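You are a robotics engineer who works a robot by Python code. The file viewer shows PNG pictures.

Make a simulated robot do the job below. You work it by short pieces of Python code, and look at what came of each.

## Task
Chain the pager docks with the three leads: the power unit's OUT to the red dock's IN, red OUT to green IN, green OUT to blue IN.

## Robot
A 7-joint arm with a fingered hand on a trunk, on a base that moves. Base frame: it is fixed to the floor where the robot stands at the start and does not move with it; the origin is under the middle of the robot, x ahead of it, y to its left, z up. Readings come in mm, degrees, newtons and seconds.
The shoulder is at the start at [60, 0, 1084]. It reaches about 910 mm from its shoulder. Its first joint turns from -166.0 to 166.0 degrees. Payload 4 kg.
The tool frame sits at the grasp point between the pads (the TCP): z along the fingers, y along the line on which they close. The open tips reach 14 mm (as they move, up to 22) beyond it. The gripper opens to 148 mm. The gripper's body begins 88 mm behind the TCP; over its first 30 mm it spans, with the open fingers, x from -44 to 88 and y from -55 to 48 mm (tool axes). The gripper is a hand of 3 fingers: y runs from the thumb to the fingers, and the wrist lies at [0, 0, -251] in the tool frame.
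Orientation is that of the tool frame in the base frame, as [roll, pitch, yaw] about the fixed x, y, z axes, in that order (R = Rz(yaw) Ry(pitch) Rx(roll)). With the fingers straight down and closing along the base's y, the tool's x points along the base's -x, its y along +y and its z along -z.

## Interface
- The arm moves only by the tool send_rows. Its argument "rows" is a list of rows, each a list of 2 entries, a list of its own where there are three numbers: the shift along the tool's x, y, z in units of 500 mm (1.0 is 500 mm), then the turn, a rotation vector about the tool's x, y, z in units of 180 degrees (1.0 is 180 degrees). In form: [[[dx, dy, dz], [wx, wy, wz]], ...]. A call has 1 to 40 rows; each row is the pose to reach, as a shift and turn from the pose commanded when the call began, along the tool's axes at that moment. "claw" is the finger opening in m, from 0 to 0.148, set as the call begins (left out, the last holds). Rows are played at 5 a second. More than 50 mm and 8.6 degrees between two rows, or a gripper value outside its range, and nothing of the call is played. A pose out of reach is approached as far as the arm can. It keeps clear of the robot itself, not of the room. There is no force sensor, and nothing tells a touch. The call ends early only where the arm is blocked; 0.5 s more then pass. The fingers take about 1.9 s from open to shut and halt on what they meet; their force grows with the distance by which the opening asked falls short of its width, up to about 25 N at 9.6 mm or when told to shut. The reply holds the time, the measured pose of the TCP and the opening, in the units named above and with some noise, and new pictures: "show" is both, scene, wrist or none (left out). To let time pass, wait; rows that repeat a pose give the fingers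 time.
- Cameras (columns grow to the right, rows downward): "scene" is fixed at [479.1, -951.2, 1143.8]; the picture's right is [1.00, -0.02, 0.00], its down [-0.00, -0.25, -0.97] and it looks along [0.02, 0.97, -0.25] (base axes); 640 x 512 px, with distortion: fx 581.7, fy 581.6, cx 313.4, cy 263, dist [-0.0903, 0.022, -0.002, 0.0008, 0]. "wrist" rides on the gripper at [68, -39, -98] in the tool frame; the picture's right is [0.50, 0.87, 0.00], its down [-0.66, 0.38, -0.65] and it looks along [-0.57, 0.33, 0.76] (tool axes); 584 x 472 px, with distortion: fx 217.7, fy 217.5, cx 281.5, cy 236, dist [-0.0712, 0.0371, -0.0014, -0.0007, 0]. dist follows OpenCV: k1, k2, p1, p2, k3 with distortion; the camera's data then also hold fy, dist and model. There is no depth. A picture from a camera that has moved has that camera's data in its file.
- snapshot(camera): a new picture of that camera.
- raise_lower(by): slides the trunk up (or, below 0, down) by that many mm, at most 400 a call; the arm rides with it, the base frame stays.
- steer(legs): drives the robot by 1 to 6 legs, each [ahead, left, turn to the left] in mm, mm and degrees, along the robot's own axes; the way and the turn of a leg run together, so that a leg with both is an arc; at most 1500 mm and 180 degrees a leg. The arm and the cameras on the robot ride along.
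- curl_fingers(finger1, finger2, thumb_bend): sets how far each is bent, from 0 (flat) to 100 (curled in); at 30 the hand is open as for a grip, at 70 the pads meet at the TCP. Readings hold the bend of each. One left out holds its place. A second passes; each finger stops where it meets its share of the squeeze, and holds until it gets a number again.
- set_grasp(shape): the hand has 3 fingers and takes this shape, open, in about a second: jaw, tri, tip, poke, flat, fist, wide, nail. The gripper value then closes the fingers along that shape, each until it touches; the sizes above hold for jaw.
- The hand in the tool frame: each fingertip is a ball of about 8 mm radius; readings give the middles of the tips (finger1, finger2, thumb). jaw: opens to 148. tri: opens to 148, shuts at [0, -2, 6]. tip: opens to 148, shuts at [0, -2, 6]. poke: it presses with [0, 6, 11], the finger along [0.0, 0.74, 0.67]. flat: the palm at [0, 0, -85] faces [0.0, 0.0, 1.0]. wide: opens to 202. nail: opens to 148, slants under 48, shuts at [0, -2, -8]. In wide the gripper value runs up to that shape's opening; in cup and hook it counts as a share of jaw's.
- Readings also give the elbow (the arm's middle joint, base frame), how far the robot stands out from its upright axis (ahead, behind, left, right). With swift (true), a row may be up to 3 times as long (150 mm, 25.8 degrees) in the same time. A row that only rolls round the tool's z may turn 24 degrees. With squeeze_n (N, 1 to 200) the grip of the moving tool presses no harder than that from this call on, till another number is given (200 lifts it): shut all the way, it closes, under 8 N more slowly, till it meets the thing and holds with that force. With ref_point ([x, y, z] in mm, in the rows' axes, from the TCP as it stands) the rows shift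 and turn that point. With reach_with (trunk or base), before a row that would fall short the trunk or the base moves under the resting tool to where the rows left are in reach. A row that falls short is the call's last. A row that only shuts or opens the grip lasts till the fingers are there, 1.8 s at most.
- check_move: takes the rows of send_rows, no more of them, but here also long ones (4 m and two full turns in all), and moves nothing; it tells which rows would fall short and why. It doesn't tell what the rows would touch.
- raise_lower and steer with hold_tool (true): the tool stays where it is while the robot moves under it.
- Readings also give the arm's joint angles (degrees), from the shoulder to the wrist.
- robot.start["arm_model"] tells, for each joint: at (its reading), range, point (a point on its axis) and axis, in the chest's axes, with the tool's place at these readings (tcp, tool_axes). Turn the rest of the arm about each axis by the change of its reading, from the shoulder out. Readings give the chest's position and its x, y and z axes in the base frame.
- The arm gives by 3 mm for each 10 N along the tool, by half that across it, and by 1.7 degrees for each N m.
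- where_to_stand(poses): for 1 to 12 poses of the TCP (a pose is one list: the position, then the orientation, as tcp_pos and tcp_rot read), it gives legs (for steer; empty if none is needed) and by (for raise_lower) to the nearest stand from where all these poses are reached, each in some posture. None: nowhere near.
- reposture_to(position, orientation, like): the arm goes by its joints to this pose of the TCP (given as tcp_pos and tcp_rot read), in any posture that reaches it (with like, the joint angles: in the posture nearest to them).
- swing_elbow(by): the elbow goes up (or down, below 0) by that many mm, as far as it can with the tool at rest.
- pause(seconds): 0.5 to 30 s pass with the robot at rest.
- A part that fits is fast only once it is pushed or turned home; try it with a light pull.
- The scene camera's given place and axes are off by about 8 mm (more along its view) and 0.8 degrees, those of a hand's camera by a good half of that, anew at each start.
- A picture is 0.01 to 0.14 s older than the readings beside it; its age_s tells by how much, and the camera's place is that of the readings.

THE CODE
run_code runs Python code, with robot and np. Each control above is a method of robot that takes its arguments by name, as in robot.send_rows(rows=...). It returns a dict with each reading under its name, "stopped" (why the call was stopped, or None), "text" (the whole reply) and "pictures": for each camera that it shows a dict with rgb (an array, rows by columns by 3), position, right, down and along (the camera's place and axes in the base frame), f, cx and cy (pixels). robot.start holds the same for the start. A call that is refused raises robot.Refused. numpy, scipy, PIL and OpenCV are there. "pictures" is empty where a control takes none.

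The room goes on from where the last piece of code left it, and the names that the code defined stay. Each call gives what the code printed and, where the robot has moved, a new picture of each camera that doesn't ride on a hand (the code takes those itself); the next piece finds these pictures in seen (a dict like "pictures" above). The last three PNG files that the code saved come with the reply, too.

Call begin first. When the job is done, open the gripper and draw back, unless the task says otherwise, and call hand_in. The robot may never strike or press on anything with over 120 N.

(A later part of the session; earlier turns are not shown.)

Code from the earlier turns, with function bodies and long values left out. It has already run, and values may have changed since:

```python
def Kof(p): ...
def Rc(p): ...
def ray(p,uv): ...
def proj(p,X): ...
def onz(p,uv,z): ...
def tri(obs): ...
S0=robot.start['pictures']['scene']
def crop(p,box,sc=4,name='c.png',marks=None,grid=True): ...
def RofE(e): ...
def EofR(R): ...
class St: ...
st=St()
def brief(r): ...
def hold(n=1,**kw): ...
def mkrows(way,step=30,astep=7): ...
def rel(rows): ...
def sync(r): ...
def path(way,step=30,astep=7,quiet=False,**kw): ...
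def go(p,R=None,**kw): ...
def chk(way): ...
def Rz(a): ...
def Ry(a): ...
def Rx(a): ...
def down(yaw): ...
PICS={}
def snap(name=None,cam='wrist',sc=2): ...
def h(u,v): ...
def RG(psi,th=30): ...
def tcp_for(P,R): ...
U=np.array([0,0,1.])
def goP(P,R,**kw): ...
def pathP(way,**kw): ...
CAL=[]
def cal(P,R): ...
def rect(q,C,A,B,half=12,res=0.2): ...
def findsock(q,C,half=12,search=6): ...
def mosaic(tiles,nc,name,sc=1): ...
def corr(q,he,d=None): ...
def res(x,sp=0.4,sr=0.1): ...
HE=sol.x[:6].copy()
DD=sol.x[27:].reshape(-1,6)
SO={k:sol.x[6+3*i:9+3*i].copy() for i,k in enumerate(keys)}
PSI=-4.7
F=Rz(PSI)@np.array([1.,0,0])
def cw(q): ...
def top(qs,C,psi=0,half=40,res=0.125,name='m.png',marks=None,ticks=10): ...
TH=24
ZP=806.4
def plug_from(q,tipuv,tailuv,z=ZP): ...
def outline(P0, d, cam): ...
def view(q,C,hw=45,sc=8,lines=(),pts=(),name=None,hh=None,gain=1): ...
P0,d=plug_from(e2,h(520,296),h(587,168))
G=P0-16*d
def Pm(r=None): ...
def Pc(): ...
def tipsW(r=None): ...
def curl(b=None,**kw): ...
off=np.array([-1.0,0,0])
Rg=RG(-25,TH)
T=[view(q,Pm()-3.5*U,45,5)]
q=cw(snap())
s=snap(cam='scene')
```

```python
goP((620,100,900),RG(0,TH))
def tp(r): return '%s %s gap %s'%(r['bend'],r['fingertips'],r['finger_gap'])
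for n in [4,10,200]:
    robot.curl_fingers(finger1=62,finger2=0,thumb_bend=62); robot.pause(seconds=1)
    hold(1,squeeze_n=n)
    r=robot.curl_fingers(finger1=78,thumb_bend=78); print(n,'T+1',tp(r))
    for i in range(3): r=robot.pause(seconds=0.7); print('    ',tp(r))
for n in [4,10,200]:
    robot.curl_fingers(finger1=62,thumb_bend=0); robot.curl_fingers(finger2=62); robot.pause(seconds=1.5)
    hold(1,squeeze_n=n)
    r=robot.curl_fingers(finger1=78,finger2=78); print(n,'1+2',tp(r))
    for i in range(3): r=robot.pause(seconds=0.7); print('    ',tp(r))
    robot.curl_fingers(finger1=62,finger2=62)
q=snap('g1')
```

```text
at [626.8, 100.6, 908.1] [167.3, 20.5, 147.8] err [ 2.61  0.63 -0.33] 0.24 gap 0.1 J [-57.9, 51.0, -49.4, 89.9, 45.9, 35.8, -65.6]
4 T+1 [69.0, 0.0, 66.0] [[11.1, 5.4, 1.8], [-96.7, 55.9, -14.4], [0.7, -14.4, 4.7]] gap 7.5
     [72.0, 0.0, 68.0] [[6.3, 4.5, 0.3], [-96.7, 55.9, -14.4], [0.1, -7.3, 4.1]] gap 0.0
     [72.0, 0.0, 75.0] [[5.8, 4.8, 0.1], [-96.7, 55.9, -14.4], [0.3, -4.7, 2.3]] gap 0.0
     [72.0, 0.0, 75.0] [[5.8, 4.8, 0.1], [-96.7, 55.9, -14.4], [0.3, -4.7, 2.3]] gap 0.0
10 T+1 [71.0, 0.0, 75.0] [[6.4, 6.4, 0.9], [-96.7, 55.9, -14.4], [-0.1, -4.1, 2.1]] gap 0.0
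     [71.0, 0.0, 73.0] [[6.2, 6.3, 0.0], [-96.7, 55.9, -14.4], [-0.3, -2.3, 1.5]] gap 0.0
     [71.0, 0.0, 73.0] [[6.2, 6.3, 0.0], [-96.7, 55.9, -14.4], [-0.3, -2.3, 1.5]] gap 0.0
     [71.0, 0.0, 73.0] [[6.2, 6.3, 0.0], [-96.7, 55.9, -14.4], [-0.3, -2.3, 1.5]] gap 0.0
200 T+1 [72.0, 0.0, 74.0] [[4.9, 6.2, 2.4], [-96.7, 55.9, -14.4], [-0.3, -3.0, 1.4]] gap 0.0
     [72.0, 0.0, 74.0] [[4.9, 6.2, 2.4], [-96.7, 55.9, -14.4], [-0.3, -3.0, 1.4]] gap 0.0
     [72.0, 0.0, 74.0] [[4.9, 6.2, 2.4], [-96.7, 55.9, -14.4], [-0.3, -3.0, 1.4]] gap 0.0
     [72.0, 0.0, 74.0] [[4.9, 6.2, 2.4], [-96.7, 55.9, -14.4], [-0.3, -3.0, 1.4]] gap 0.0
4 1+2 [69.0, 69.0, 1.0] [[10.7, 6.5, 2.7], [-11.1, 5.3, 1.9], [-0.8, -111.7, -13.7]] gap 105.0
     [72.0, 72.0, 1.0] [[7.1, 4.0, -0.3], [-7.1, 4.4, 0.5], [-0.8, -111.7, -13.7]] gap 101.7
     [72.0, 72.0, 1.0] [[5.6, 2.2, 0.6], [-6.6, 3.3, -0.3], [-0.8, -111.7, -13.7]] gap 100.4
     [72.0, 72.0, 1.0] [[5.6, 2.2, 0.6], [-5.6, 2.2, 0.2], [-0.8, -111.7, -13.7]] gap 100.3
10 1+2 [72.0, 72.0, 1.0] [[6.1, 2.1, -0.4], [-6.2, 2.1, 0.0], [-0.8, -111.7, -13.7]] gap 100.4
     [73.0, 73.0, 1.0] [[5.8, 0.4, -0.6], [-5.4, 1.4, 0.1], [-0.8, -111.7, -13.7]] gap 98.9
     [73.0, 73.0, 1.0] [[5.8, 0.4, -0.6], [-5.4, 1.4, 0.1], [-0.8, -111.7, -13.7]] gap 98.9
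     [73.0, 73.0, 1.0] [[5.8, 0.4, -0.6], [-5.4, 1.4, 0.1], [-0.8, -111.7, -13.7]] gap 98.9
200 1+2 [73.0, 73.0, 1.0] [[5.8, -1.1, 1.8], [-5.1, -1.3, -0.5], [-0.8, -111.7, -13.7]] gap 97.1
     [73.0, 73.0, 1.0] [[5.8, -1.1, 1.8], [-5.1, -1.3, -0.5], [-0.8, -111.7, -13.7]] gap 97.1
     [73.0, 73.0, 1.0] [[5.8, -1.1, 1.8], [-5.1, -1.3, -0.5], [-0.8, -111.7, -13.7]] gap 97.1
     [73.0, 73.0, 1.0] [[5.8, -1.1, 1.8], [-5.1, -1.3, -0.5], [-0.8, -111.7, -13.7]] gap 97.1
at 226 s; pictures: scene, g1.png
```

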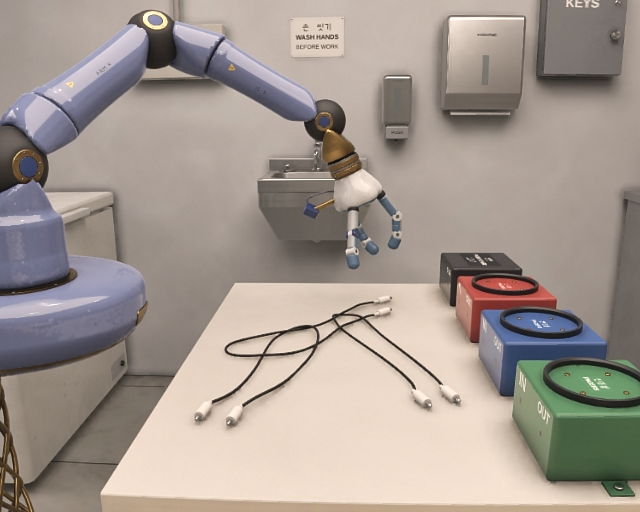

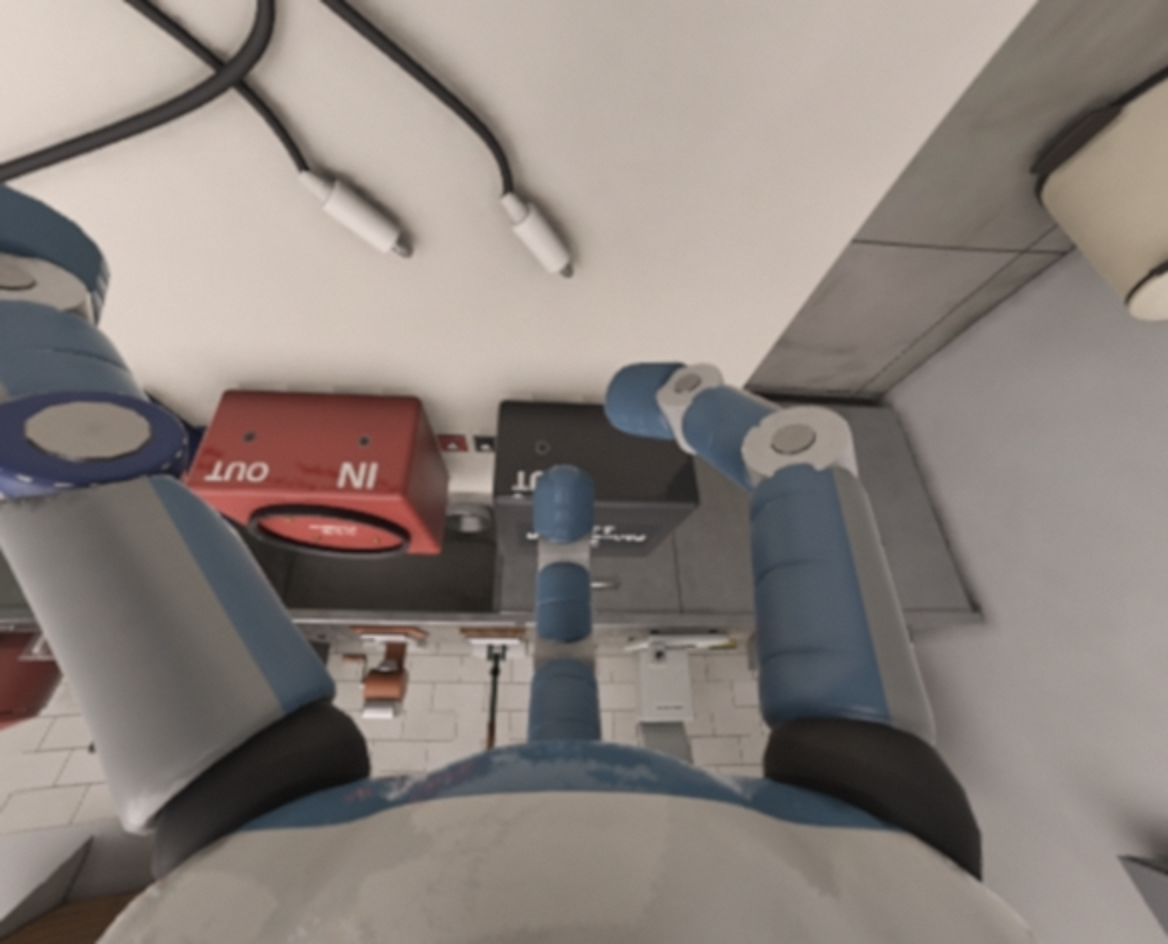

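```python
hold(1,squeeze_n=6)
def RG(psi,th=12): return Rz(psi)@Ry(-th)@down(90)
PT=np.array([0,7.3,6.])
go((520,60,1000),down(-30))
R=RG(0,12)
r=robot.reposture_to(position=[480,120,980],orientation=list(map(float,EofR(R))),like=[-35,35,-10,100,20,40,150]); brief(r); sync(r)
curl(finger1=63,finger2=63,thumb_bend=0)
def touch(P,R,zs):
    goP((P[0],P[1],zs[0]+10),R,quiet=True)
    for z in zs:
        r=goP((P[0],P[1],z),R,quiet=True,step=10); T=tipsW(); print(z,(Pm()[2]-z).round(1),r['fingertips'][:2],T[:2,2].round(1))
    goP((P[0],P[1],zs[0]+10),R,quiet=True)
for th in [0,12]:
    print('th',th); touch((500,150),RG(0,th),[813,811,810,809,808,807,806])
brief(st.last)
```

```text
at [521.7, 58.4, 1001.0] [-179.9, 0.2, 149.9] err [ 1.7 -1.6  1. ] 0.25 gap 112.0 J [-58.1, 39.0, -54.8, 88.2, 32.9, 70.0, -61.8]
t 231.5 pos [481.3, 120.5, 980.2] rot [-168.0, -0.2, -89.9] gap 112.0 stop None J [-86.7, 49.9, -79.7, 103.6, 53.3, 61.6, 172.2]
curl [63.0, 63.0, 1.0] [[19.8, 12.0, 5.5], [-17.8, 9.8, 5.9], [-0.8, -111.7, -13.7]] 110.5
th 0
813 -0.1 [[19.8, 12.0, 5.5], [-17.8, 9.8, 5.9]] [813.3 813.1]
811 0.9 [[19.8, 12.0, 5.5], [-17.8, 9.8, 5.9]] [812.3 812.1]
810 -0.6 [[19.8, 12.0, 5.5], [-17.8, 9.8, 5.9]] [809.8 809.6]
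809 0.4 [[18.5, 11.4, 6.6], [-17.8, 9.8, 5.9]] [808.7 809.6]
808 1.3 [[18.1, 10.6, 6.2], [-17.8, 9.8, 5.9]] [809.  809.5]
807 2.0 [[18.1, 10.6, 6.2], [-18.4, 11.3, 5.8]] [808.7 809.3]
806 2.9 [[18.1, 10.6, 6.2], [-17.8, 10.1, 5.7]] [808.6 809.3]
th 12
813 0.2 [[17.9, 10.1, 5.8], [-18.0, 10.1, 6.1]] [812.8 812.7]
811 -0.4 [[17.9, 10.1, 5.8], [-18.0, 10.1, 6.1]] [810.2 810.1]
810 0.6 [[17.9, 10.1, 5.8], [-18.0, 10.1, 6.1]] [810.2 810.1]
809 -0.0 [[18.2, 10.4, 5.1], [-18.0, 10.1, 6.1]] [809.1 808.4]
808 1.9 [[17.7, 10.0, 6.3], [-16.6, 10.2, 5.9]] [808.9 809.5]
807 3.4 [[17.2, 8.7, 5.7], [-16.6, 10.2, 5.9]] [810.3 810.1]
806 4.4 [[17.2, 8.7, 5.7], [-16.6, 10.2, 5.9]] [810.2 810. ]
t 243.7 pos [502.1, 150.7, 831.2] rot [-168.3, 0.4, -89.9] gap 112.8 stop None J [-77.4, 64.0, -63.5, 100.1, 69.0, 50.4, 168.0]
at 244 s; pictures: scene
```

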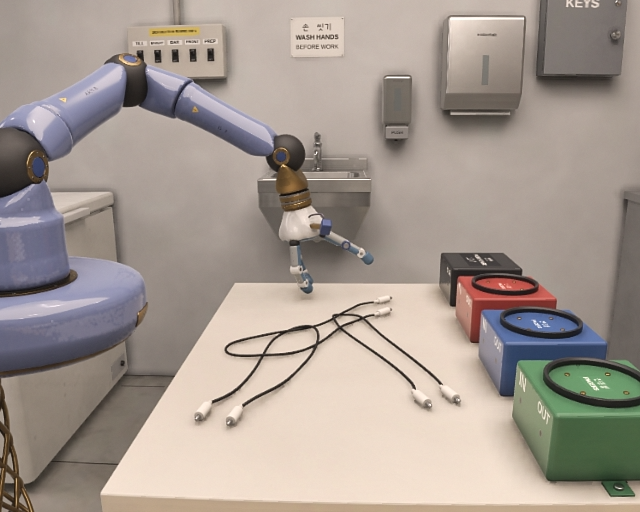

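```python
g1=cw(PICS['g1'])
P0,d=plug_from(g1,h(566,269),h(509,196)); psi=np.degrees(np.arctan2(d[1],d[0])); print(P0,psi)
TH=22
G=P0-16*d; Rg=RG(psi,TH)
goP((560,130,860),Rg)
goP(G+20*U,Rg); hold(1)
q=cw(snap('f1'))
mosaic([view(x,P0-12*d,60,5,outline(P0,d,x['position'])) for x in(g1,q)],2,'m.png')
```

```text
len 39.34541182000675
[640.97  98.47 806.4 ] 33.02810828534471
at [562.6, 131.5, 869.4] [-157.9, 0.4, -56.8] err [-1.19 -0.96  1.1 ] 0.45 gap 110.8 J [-65.5, 54.2, -56.6, 101.9, 78.4, 43.5, 117.3]
at [629.2, 91.2, 834.9] [-158.2, 0.3, -57.0] err [-2.15 -1.01  0.2 ] 0.36 gap 110.8 J [-52.5, 62.6, -53.5, 89.6, 80.6, 47.0, 114.5]
at 246 s; pictures: scene, f1.png, m.png
```

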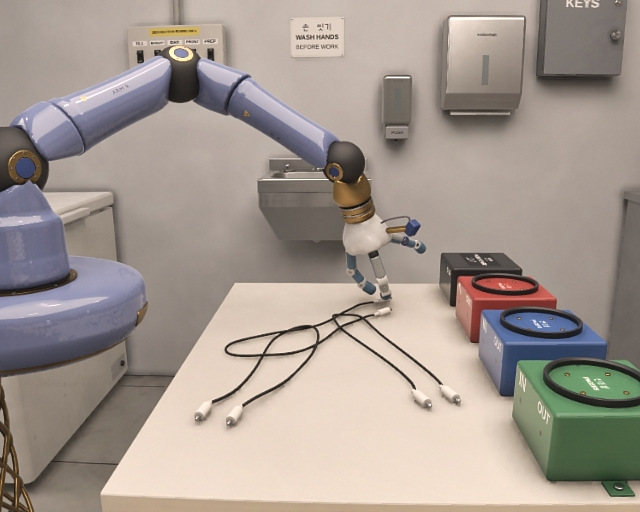

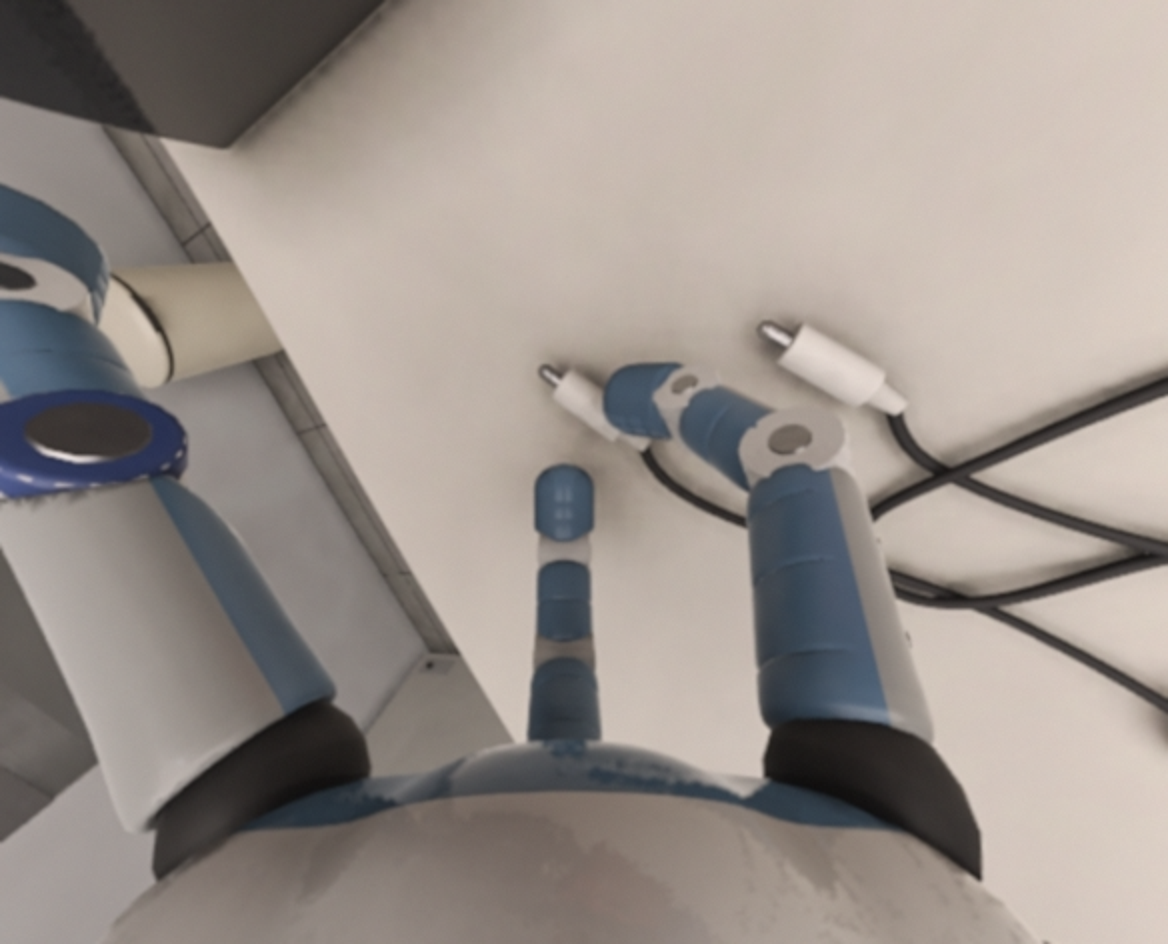

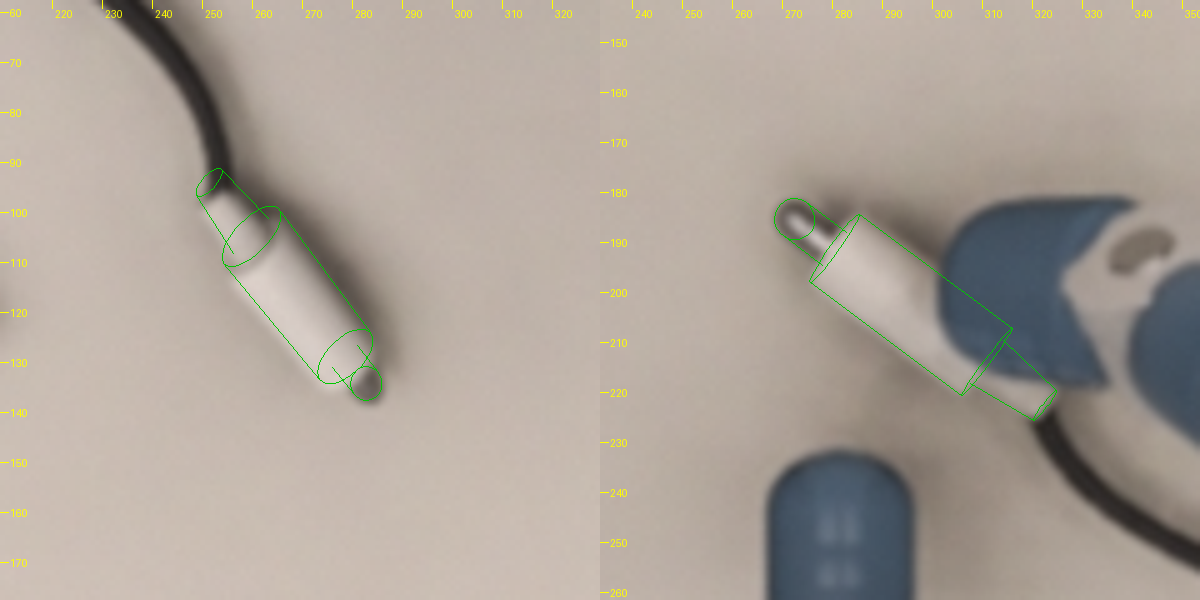

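```python
def servoP(P,R,n=2,tol=0.7,step=10,gain=0.8):
    global OFF
    for i in range(n):
        goP(P+OFF,R,quiet=True,step=step); e=Pm()-P
        if np.linalg.norm(e)<tol: break
        if i<n-1: OFF=OFF-gain*e
    return e
OFF=np.array([1.8,0.8,0])
print(servoP(G+7*U,Rg,3),OFF)
curl(finger1=65,finger2=65)
goP(G+OFF+4*U,Rg,quiet=True); print(Pm()-G,tipsW()[:2])
T=[]
def shot(ol=True,hw=45,sc=5):
    q=cw(snap()); T.append(view(q,Pm()-3.5*U,hw,sc,outline(P0,d,q['position']) if ol else ())); return q
shot()
for b in [67,69,70]:
    curl(finger1=b,finger2=b); r=robot.pause(seconds=0.5); st.last=r; print(tp(r),tipsW()[:2,2]); shot()
for dz in [10,20]:
    r=goP(G+OFF+dz*U,Rg,step=5); print(tp(r)); shot(False)
mosaic(T,3,'m.png')
```

```text
[ 0.31  0.03 -0.19] [ 2.91  0.6  -0.96]
curl [65.0, 65.0, 1.0] [[14.8, 8.6, 6.2], [-15.6, 8.1, 6.5], [-0.8, -111.7, -13.7]] 108.6
[-0.49 -0.87  3.91] [[634.16  75.84 809.56]
 [618.13 101.67 809.63]]
curl [67.0, 66.0, 1.0] [[12.0, 7.2, 7.3], [-11.3, 7.9, 7.1], [-0.8, -111.7, -13.7]] 106.3
[67.0, 67.0, 1.0] [[11.4, 7.2, 5.6], [-11.5, 6.7, 5.2], [-0.8, -111.7, -13.7]] gap 106.3 [810.46 811.14]
curl [66.0, 67.0, 1.0] [[13.5, 6.1, 7.0], [-11.7, 6.4, 8.1], [-0.8, -111.7, -13.7]] 106.4
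[66.0, 67.0, 1.0] [[13.5, 6.1, 7.0], [-11.7, 6.4, 8.1], [-0.8, -111.7, -13.7]] gap 106.4 [810.2  809.29]
curl [67.0, 66.0, 1.0] [[12.4, 5.6, 7.7], [-14.3, 5.5, 6.8], [-0.8, -111.7, -13.7]] 106.3
[67.0, 66.0, 1.0] [[12.4, 5.6, 7.7], [-13.0, 7.3, 6.3], [-0.8, -111.7, -13.7]] gap 106.3 [809.2  809.99]
at [632.0, 93.2, 823.0] [-158.0, 0.4, -57.2] err [-2.26  0.39 -0.74] 0.46 gap 107.1 J [-51.7, 63.5, -52.3, 88.9, 81.3, 46.0, 114.0]
[67.0, 67.0, 1.0] [[10.8, 7.5, 7.2], [-13.1, 5.6, 5.8], [-0.8, -111.7, -13.7]] gap 107.1
at [632.1, 90.7, 832.9] [-158.0, 0.4, -57.2] err [-2.16 -2.11 -0.84] 0.46 gap 106.8 J [-51.9, 62.5, -52.9, 89.0, 80.2, 46.6, 114.7]
[67.0, 66.0, 1.0] [[11.2, 7.2, 7.2], [-13.7, 7.2, 5.6], [-0.8, -111.7, -13.7]] gap 106.8
at 256 s; pictures: scene, m.png
```

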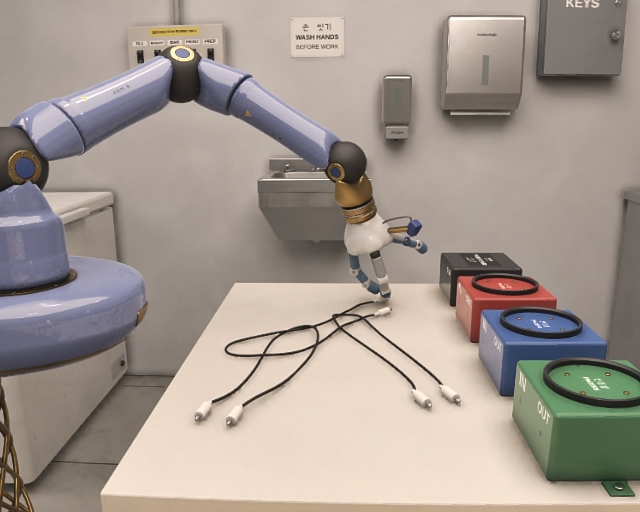

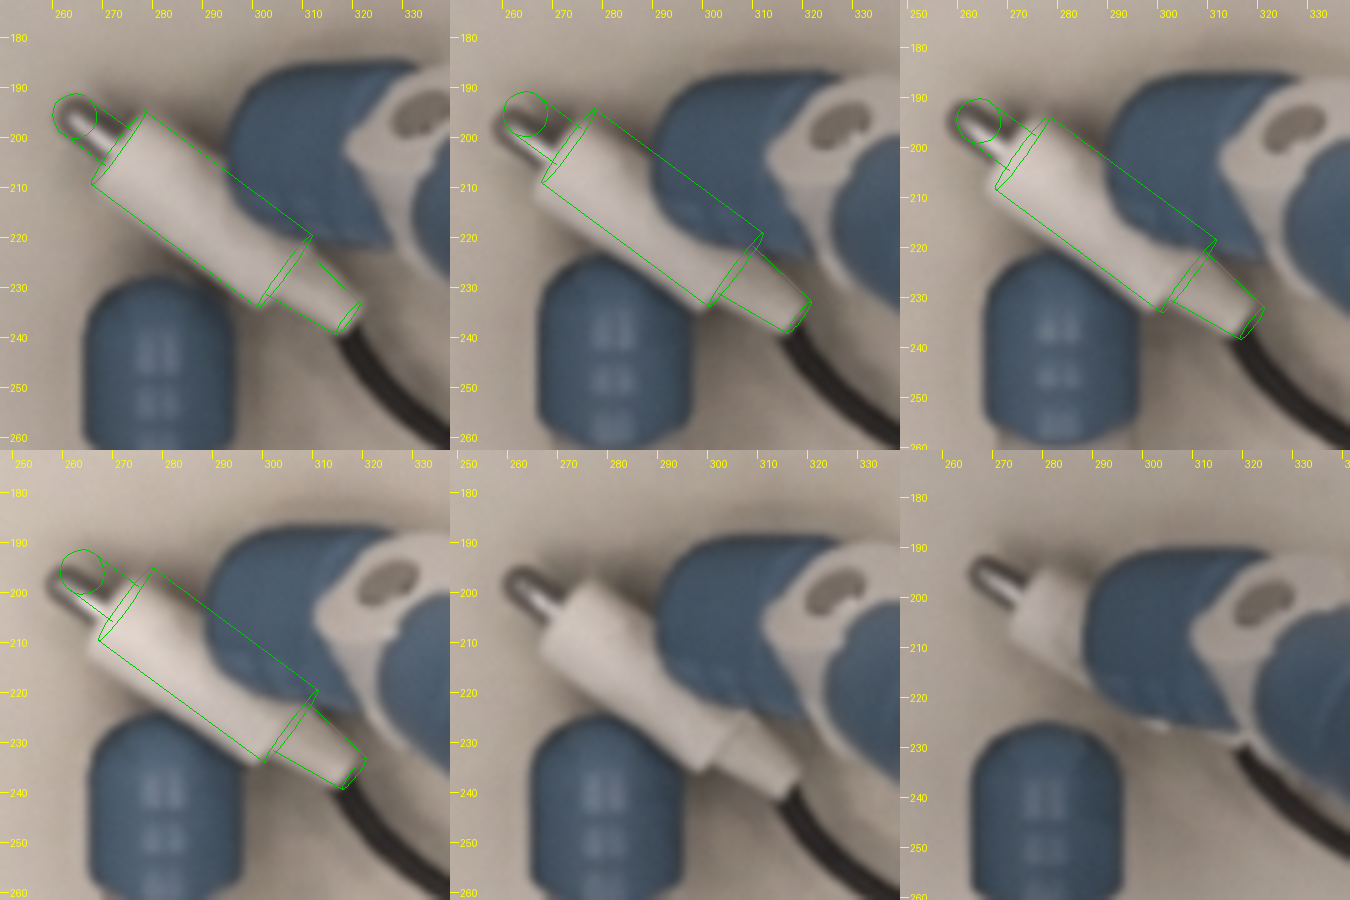

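```python
for i in range(3): r=robot.pause(seconds=0.5); print(tp(r))
st.last=r
curl(finger1=62,finger2=62)
goP(G+OFF+25*U,Rg);hold(1)
q=cw(snap('f1',sc=0)); view(q,G,50,8,outline(P0,d,q['position']),name='c.png')
```

```text
[67.0, 66.0, 1.0] [[10.0, 7.1, 6.7], [-13.7, 7.2, 5.6], [-0.8, -111.7, -13.7]] gap 106.7
[67.0, 66.0, 1.0] [[10.0, 7.1, 6.7], [-13.7, 7.2, 5.6], [-0.8, -111.7, -13.7]] gap 106.7
[67.0, 66.0, 1.0] [[10.0, 7.1, 6.7], [-13.7, 7.2, 5.6], [-0.8, -111.7, -13.7]] gap 106.7
curl [64.0, 62.0, 1.0] [[15.2, 8.7, 6.0], [-18.6, 11.3, 5.4], [-0.8, -111.7, -13.7]] 109.3
at [633.2, 91.2, 838.8] [-158.0, 0.4, -57.2] err [-1.06 -1.61  0.06] 0.46 gap 111.5 J [-52.1, 62.0, -53.3, 89.0, 79.4, 47.0, 115.3]
at 259 s; pictures: scene, c.png
```

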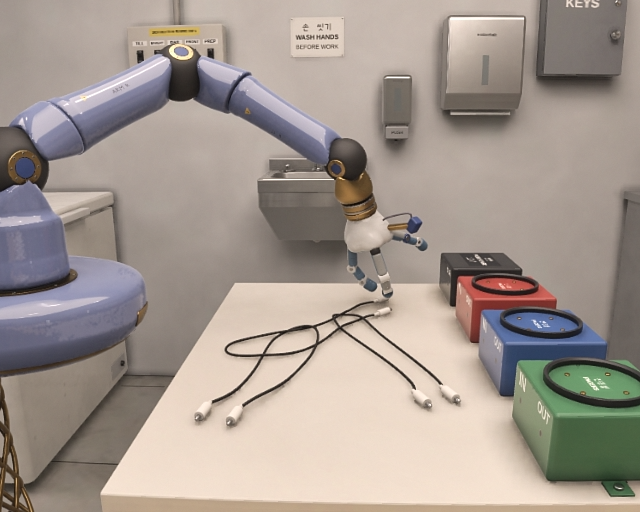

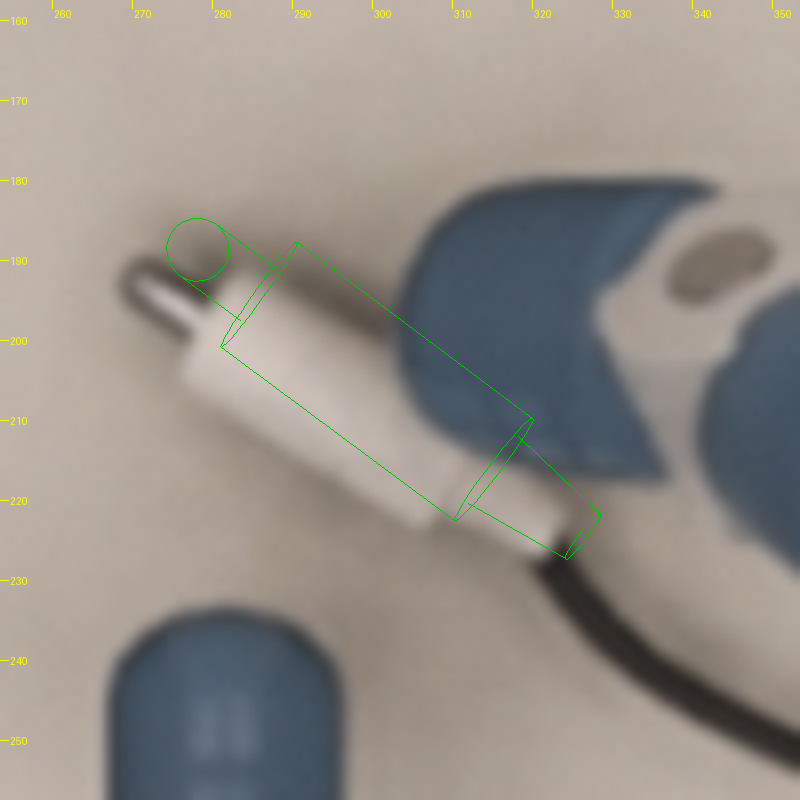

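```python
def setplug(q,tip,tail,s=-16,z=ZP):
    global P0,d,psi,G,Rg
    P0,d=plug_from(q,tip,tail,z); psi=np.degrees(np.arctan2(d[1],d[0])); G=P0+s*d; Rg=RG(psi,TH); print('plug',P0,round(psi,1))
setplug(q,(272.3,193.3),(322,225.3))
hold(1,squeeze_n=200)
print(servoP(G+8*U,Rg,3),OFF)
def c12(b,wait=0.5):
    r=robot.curl_fingers(finger1=b,finger2=b)
    if wait: r=robot.pause(seconds=wait)
    st.last=r; print('c',b,r['bend'],r['fingertips'][:2],tipsW()[:2,2]); return r
c12(65)
goP(G+OFF+4.5*U,Rg,quiet=True); print(Pm()-G,tipsW()[:2])
T=[];shot()
for b in [67,68.5]:
    c12(b); shot()
for dz in [10,20]:
    r=goP(G+OFF+dz*U,Rg,step=5); print(tp(r)); shot(False)
for i in range(4):
    r=robot.pause(seconds=2); print(tp(r)); shot(False)
mosaic(T,3,'m.png')
```

```text
len 42.74092786190039
plug [639.71 103.88 806.4 ] 37.3
[-1.34  0.73  0.01] [1.34 0.47 0.15]
c 65 [65.0, 65.0, 1.0] [[14.9, 9.6, 5.1], [-14.8, 9.4, 5.7]] [814.41 814.08]
[0.56 0.93 4.21] [[634.55  81.72 810.51]
 [617.   105.69 810.18]]
c 67 [67.0, 67.0, 1.0] [[12.4, 7.3, 4.4], [-12.3, 6.6, 4.3]] [812.13 812.61]
c 68.5 [68.0, 68.0, 1.0] [[10.8, 2.5, 6.8], [-9.9, 4.1, 6.0]] [812.   812.25]
at [630.6, 97.6, 823.5] [-158.0, 0.3, -52.8] err [-1.32  0.21 -1.35] 0.33 gap 103.7 J [-51.1, 63.5, -51.9, 88.2, 81.4, 47.4, 110.0]
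[68.0, 69.0, 1.0] [[9.9, 4.2, 7.7], [-8.7, 5.8, 6.5], [-0.8, -111.7, -13.7]] gap 103.7
at [630.8, 98.3, 834.3] [-158.0, 0.3, -52.9] err [-1.12  0.91 -0.55] 0.39 gap 103.6 J [-51.4, 62.4, -52.5, 88.5, 80.3, 48.0, 110.7]
[68.0, 69.0, 1.0] [[9.9, 4.2, 7.7], [-8.7, 5.8, 6.5], [-0.8, -111.7, -13.7]] gap 103.6
[68.0, 69.0, 1.0] [[9.9, 4.2, 7.7], [-8.7, 5.8, 6.5], [-0.8, -111.7, -13.7]] gap 103.6
[68.0, 69.0, 1.0] [[9.9, 4.2, 7.7], [-8.7, 5.8, 6.5], [-0.8, -111.7, -13.7]] gap 103.6
[68.0, 69.0, 1.0] [[9.9, 4.2, 7.7], [-8.7, 5.8, 6.5], [-0.8, -111.7, -13.7]] gap 103.6
[68.0, 69.0, 1.0] [[9.9, 4.2, 7.7], [-8.7, 5.8, 6.5], [-0.8, -111.7, -13.7]] gap 103.6
at 276 s; pictures: scene, m.png
```

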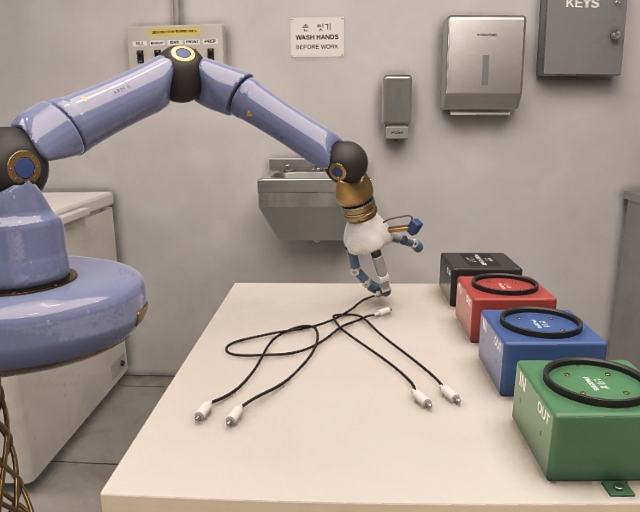

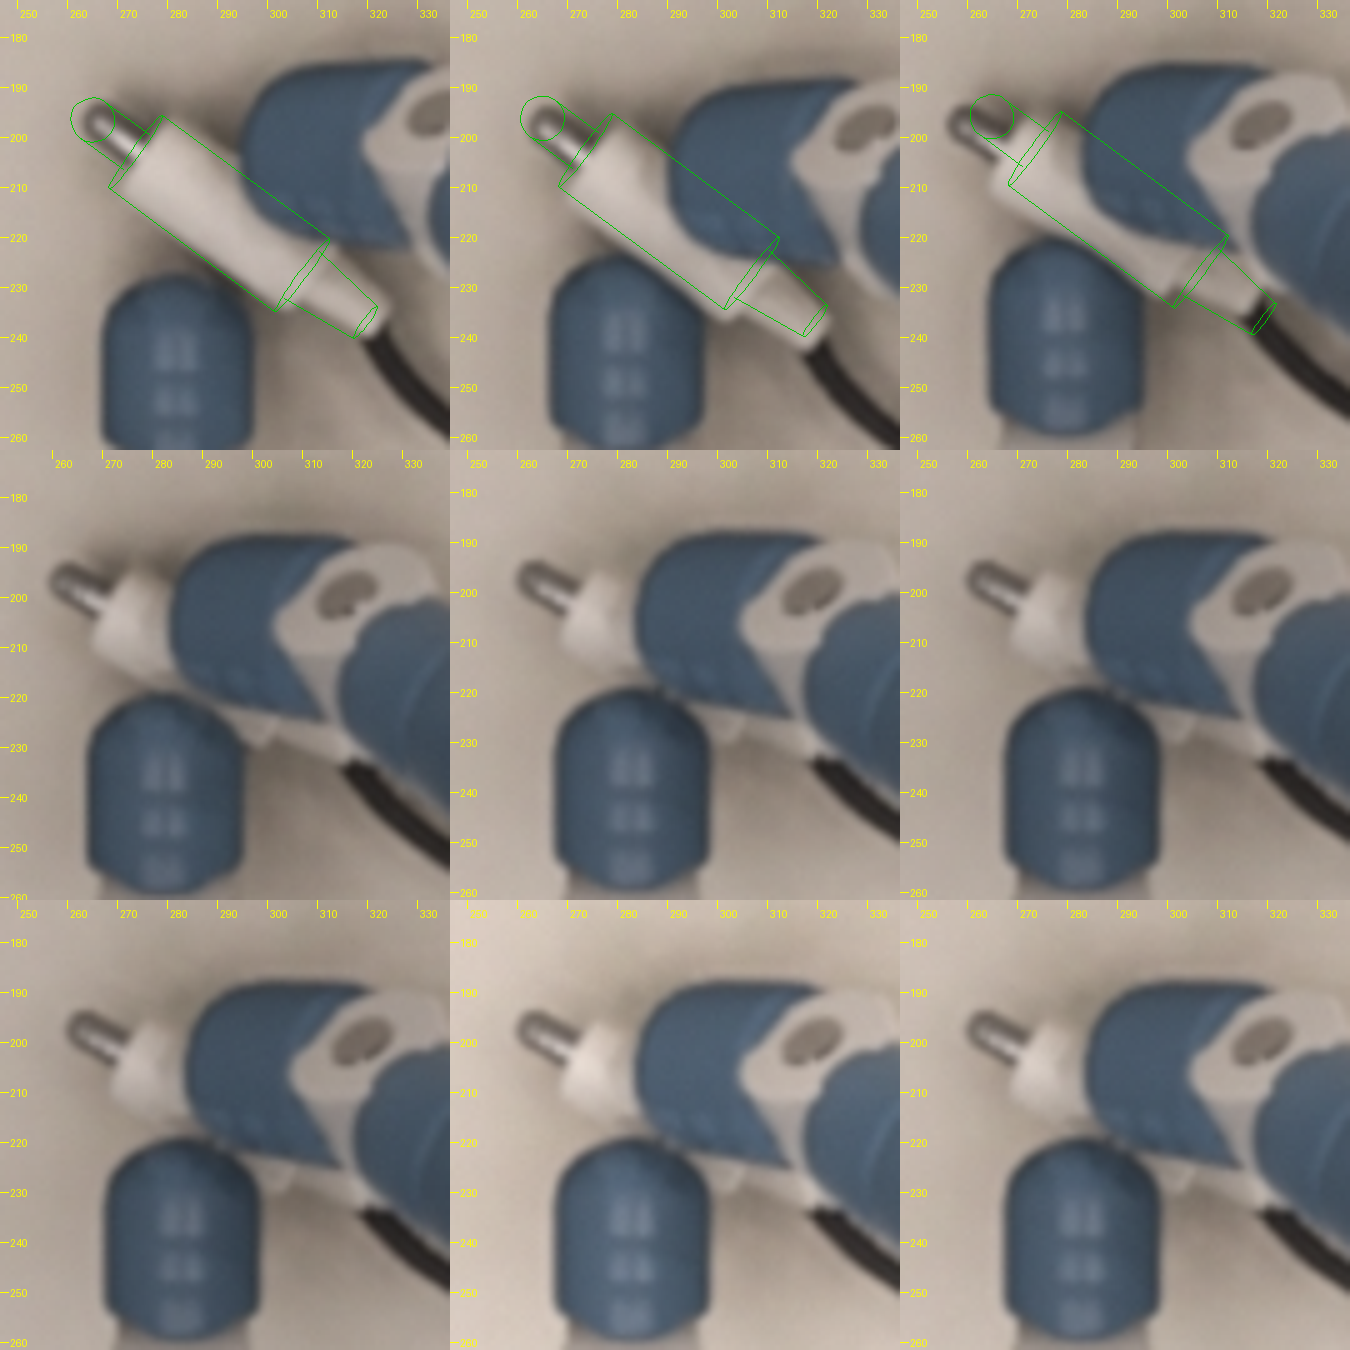

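```python
T=[]
Ri=RG(PSI-3,TH)
goP((650,92,845),RG(15,TH),step=6,astep=3); print(tp(st.last)); shot(False)
goP(SO['pO']-55*F+8*U,Ri,step=6,astep=3); print(tp(st.last)); shot(False)
q=cw(snap('f1'))
s=snap(cam='scene'); T.append(view(s,Pm()+10*F,25,9))
mosaic(T,3,'m.png')
```

```text
at [650.8, 92.9, 854.1] [-158.0, 0.4, -74.8] err [-3.57 -0.27  0.8 ] 0.45 gap 103.6 J [-56.0, 65.9, -60.3, 84.6, 75.9, 47.7, 140.8]
[68.0, 69.0, 1.0] [[9.9, 4.2, 7.7], [-8.7, 5.8, 6.5], [-0.8, -111.7, -13.7]] gap 103.6
at [695.2, 89.5, 854.9] [-157.8, 0.2, -95.6] err [-7.06 -0.72  0.16] 2.12 gap 103.8 J [-56.0, 85.4, -85.9, 68.6, 87.2, 65.8, 172.8]
[68.0, 69.0, 1.0] [[9.9, 4.2, 7.7], [-8.3, 6.9, 5.9], [-0.8, -111.7, -13.7]] gap 103.8
at 280 s; pictures: scene, f1.png, m.png
```

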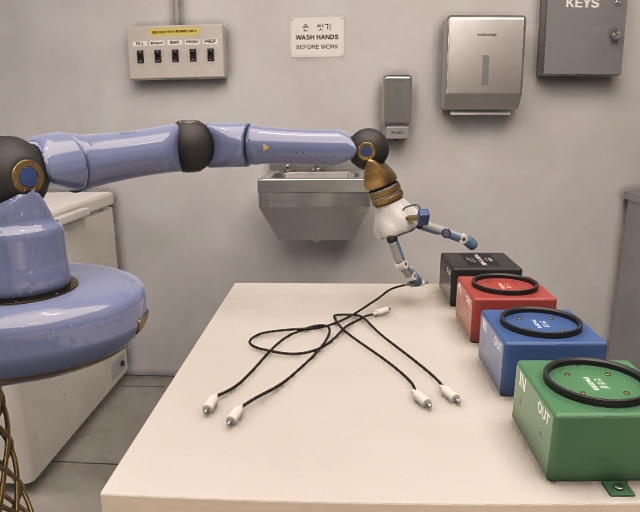

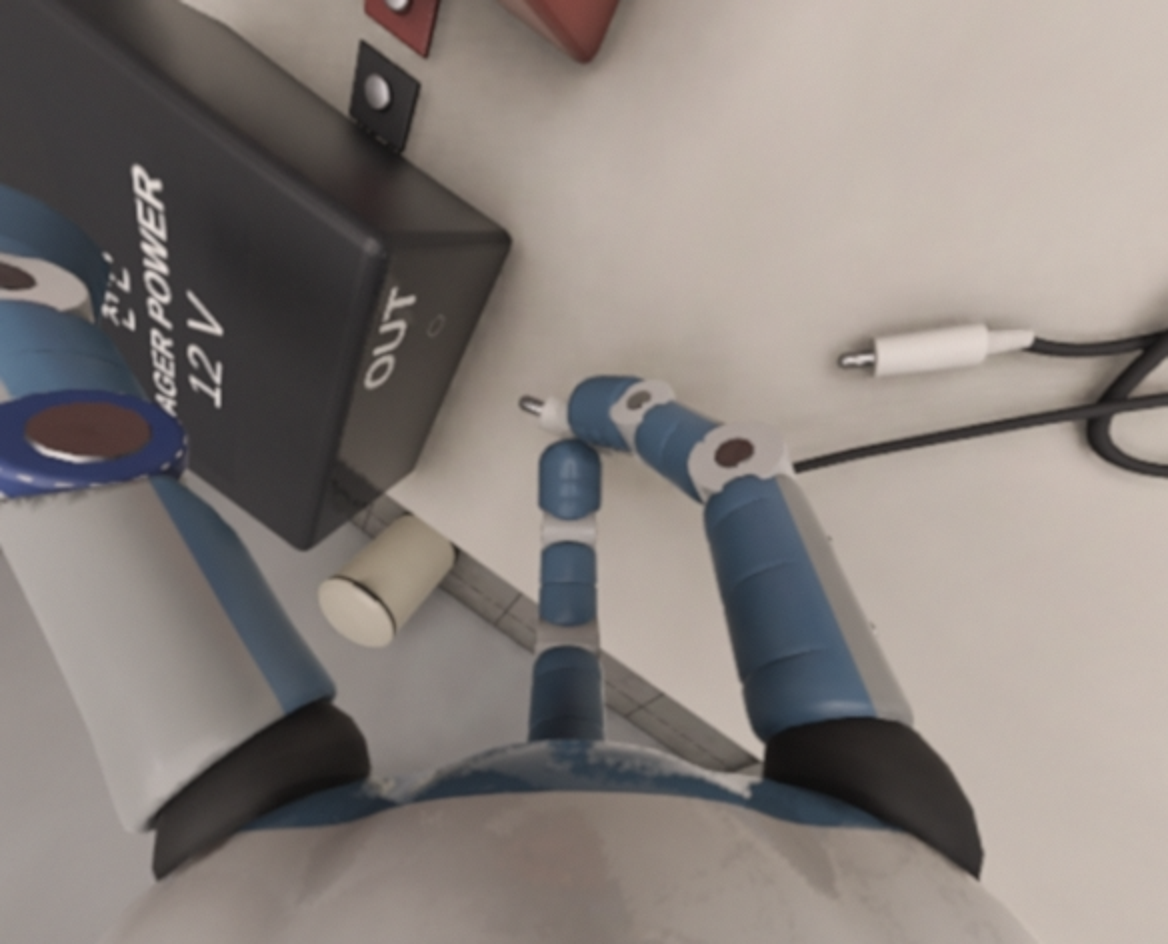

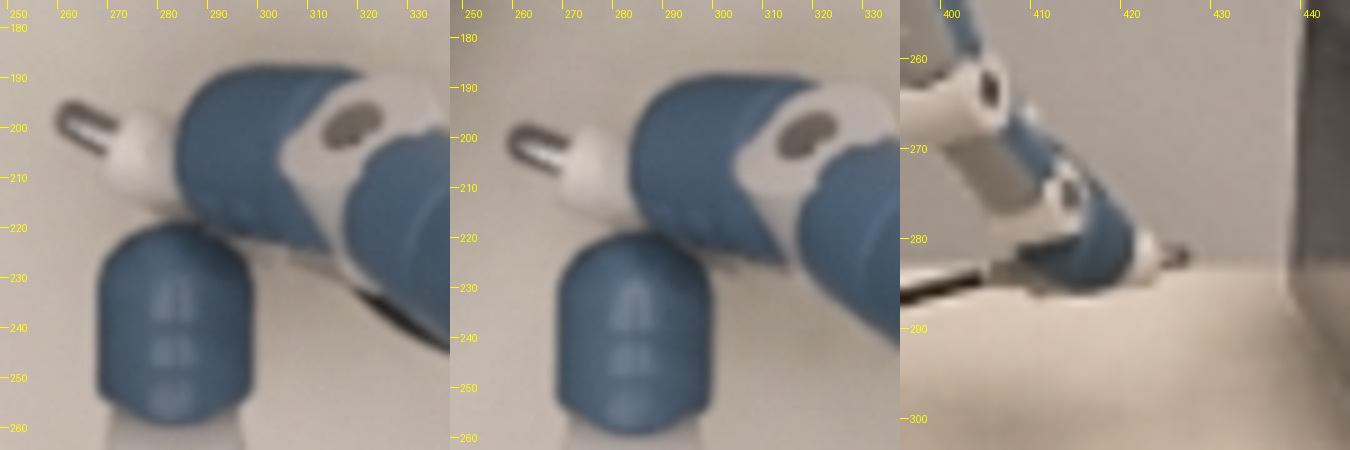

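```python
sync(st.last)
r=robot.swing_elbow(by=250); brief(r); print(r['text']); st.last=r
q=cw(snap()); T=[view(q,Pm()-3.5*U,45,5)]
s=snap(cam='scene'); T.append(view(s,Pm()+10*F,25,9))
mosaic(T,2,'m.png')
mosaic([view(S0,SO[k],12,12,pts=[SO[k]]) for k in ['gO','gI','bO','bI','rO','rI','pO']]+[view(S0,X,12,12,pts=[X]) for X in [np.array([609.64,63.74,806.5]),np.array([635.6,34,806.4])]],5,'c.png')
```

```text
t 281.0 pos [695.0, 89.1, 855.1] rot [-157.7, 0.2, -95.6] gap 103.8 stop None J [-56.0, 86.0, -88.0, 68.5, 88.5, 67.6, 172.8]
t: 281.0
tcp_pos: [695.0, 89.1, 855.1]
tcp_rot: [-157.7, 0.2, -95.6]
finger_gap: 103.8
shape: fingers
bend: [68.0, 69.0, 1.0]
fingertips: [[9.9, 4.2, 7.7], [-8.3, 6.9, 5.9], [-0.8, -111.7, -13.7]]
joint angles: [-56.0, 86.0, -88.0, 68.5, 88.5, 67.6, 172.8]
elbow: [278.6, 132.8, 1086.3]
out of reach, approached as far as the arm can: row 1
trunk travel left (down, up): [-506.0, 84.0]
robot x, y, heading: [-2.1, -128.0, -0.1]
stands out: [806.0, 285.0, 326.0, 279.0]
chest position: [-0.9, -127.7, 1063.5]
chest axes: [[1.0, 0.0024, 0.0], [-0.0024, 1.0, 0.0], [0.0, 0.0, 1.0]]
at 281 s; pictures: scene, m.png, c.png
```

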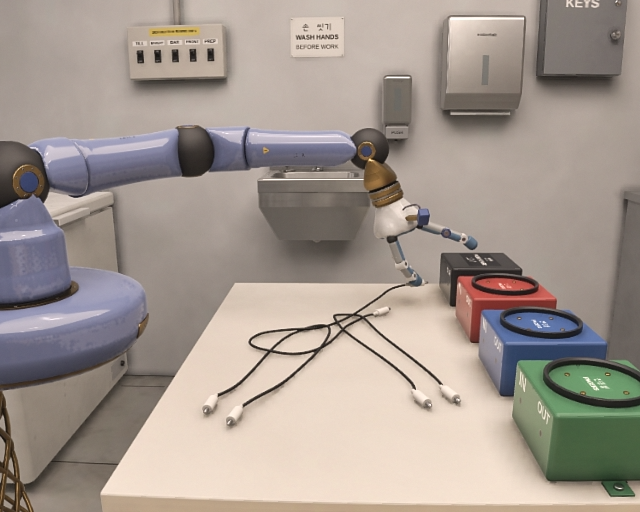

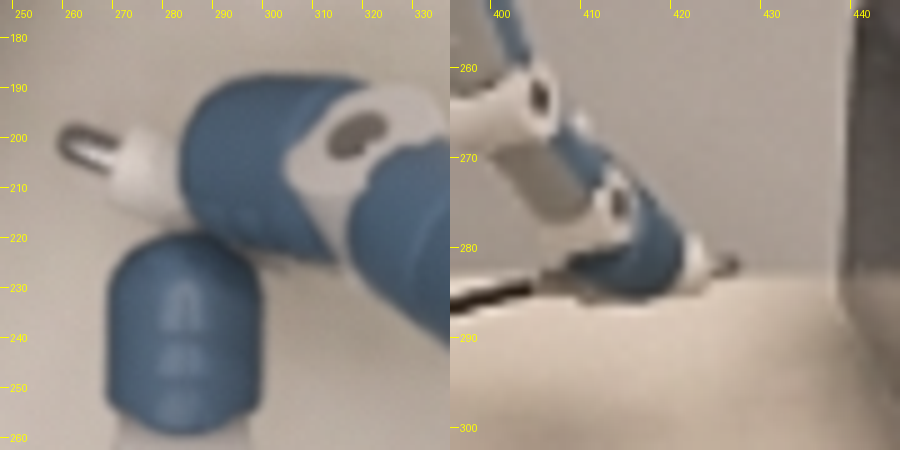

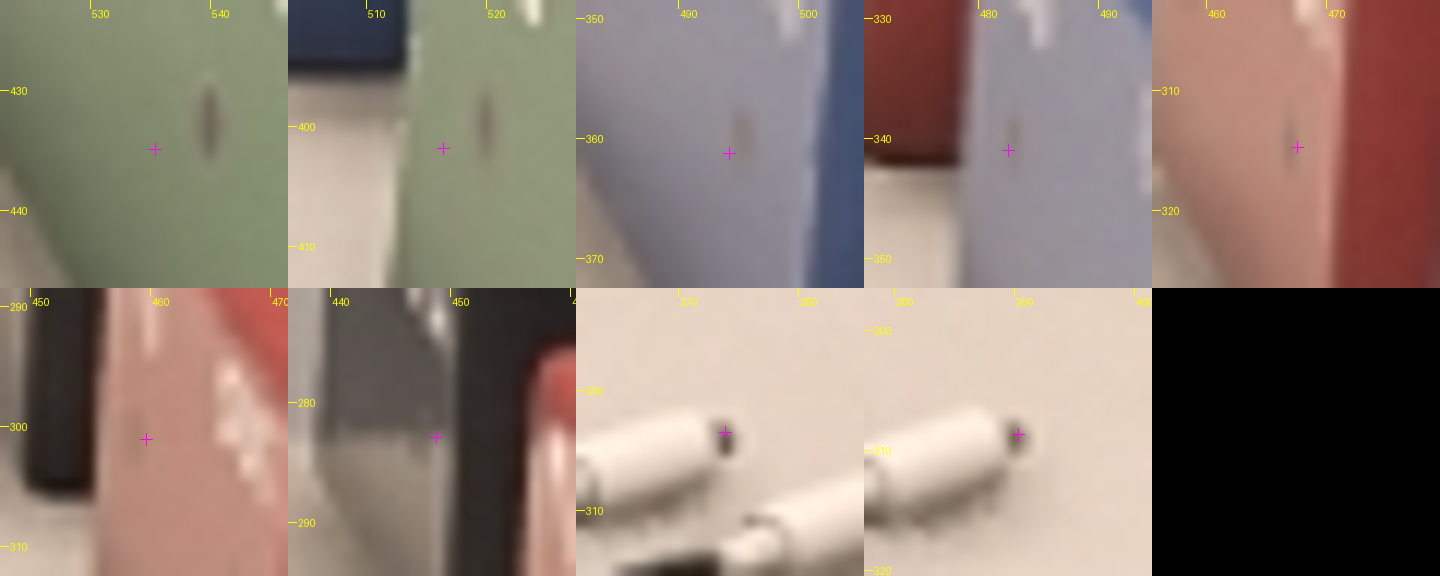

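```python
r=robot.steer(legs=[[10,200,0]],hold_tool=True); brief(r); print(r['text']); sync(r)
r=robot.swing_elbow(by=200); brief(r); print(r['elbow']); sync(r)
def mz(k,x,y,u0,v0): return (u0+x/12,v0+y/12)
sp=[(SO['gO'],(539.9,432.6)),(SO['gI'],(520.0,399.9)),(SO['bO'],(495.6,359.9)),(SO['bI'],(482.9,340.2)),(SO['rO'],(467.0,314.4)),(SO['rI'],(458.8,300.8)),(SO['pO'],(447.3,283.0)),
    (np.array([609.64,63.74,806.5]),(373.6,304.0)),(np.array([635.6,34,806.4]),(389.9,308.8))]
b1c,b2c,b3c=cw(PICS['b1']),cw(PICS['b2']),cw(PICS['b3']); gO=corr(CAL[0],HE,DD[0])
XA1=onz(b1c,(256.5,69.3),ZP);XA2=onz(b1c,(243.8,150.6),ZP);XB1=onz(b3c,(247.3,208.8),ZP);XB2=onz(b3c,(262.8,241.6),ZP)
print(XA1,XA2,XB1,XB2,onz(b2c,(182.8,189.8),ZP),onz(b2c,(220.3,228.3),ZP))
mosaic([view(S0,X,12,14,pts=[X]) for X in [XA1,XA2,XB1,XB2]],4,'c.png')
q=cw(snap()); T=[view(q,Pm()-3.5*U,45,5)]
s=snap(cam='scene'); T.append(view(s,Pm()+10*F,25,9))
mosaic(T,2,'m.png')
```

```text
t 285.7 pos [696.3, 85.8, 854.2] rot [-158.2, 0.3, -95.6] gap 103.8 stop None J [-44.3, 83.4, -86.6, 85.5, 96.5, 69.7, 142.2]
t: 285.7
tcp_pos: [696.3, 85.8, 854.2]
tcp_rot: [-158.2, 0.3, -95.6]
finger_gap: 103.8
shape: fingers
bend: [68.0, 69.0, 1.0]
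fingertips: [[9.9, 4.2, 7.7], [-8.3, 6.9, 5.9], [-0.8, -111.7, -13.7]]
joint angles: [-44.3, 83.4, -86.6, 85.5, 96.5, 69.7, 142.2]
elbow: [338.7, 277.2, 1099.3]
trunk travel left (down, up): [-497.0, 93.0]
robot x, y, heading: [9.8, 68.5, 0.3]
stands out: [796.0, 295.0, 324.0, 304.0]
chest position: [9.5, 69.3, 1062.1]
chest axes: [[1.0, 0.0023, -0.0002], [-0.0023, 1.0, 0.0], [0.0002, 0.0, 1.0]]
t 287.5 pos [696.2, 86.3, 854.6] rot [-158.1, 0.2, -95.6] gap 105.4 stop None J [-16.5, 47.4, -21.1, 85.6, 24.6, 29.1, 171.1]
[335.8, 135.2, 1267.3]
[ 348.81 -347.09  806.4 ] [ 388.19 -357.3   806.4 ] [ 626.74 -329.08  806.4 ] [ 664.55 -318.02  806.4 ] [ 348.7  -347.31  806.4 ] [ 387.44 -357.56  806.4 ]
at 288 s; pictures: scene, c.png, m.png
```

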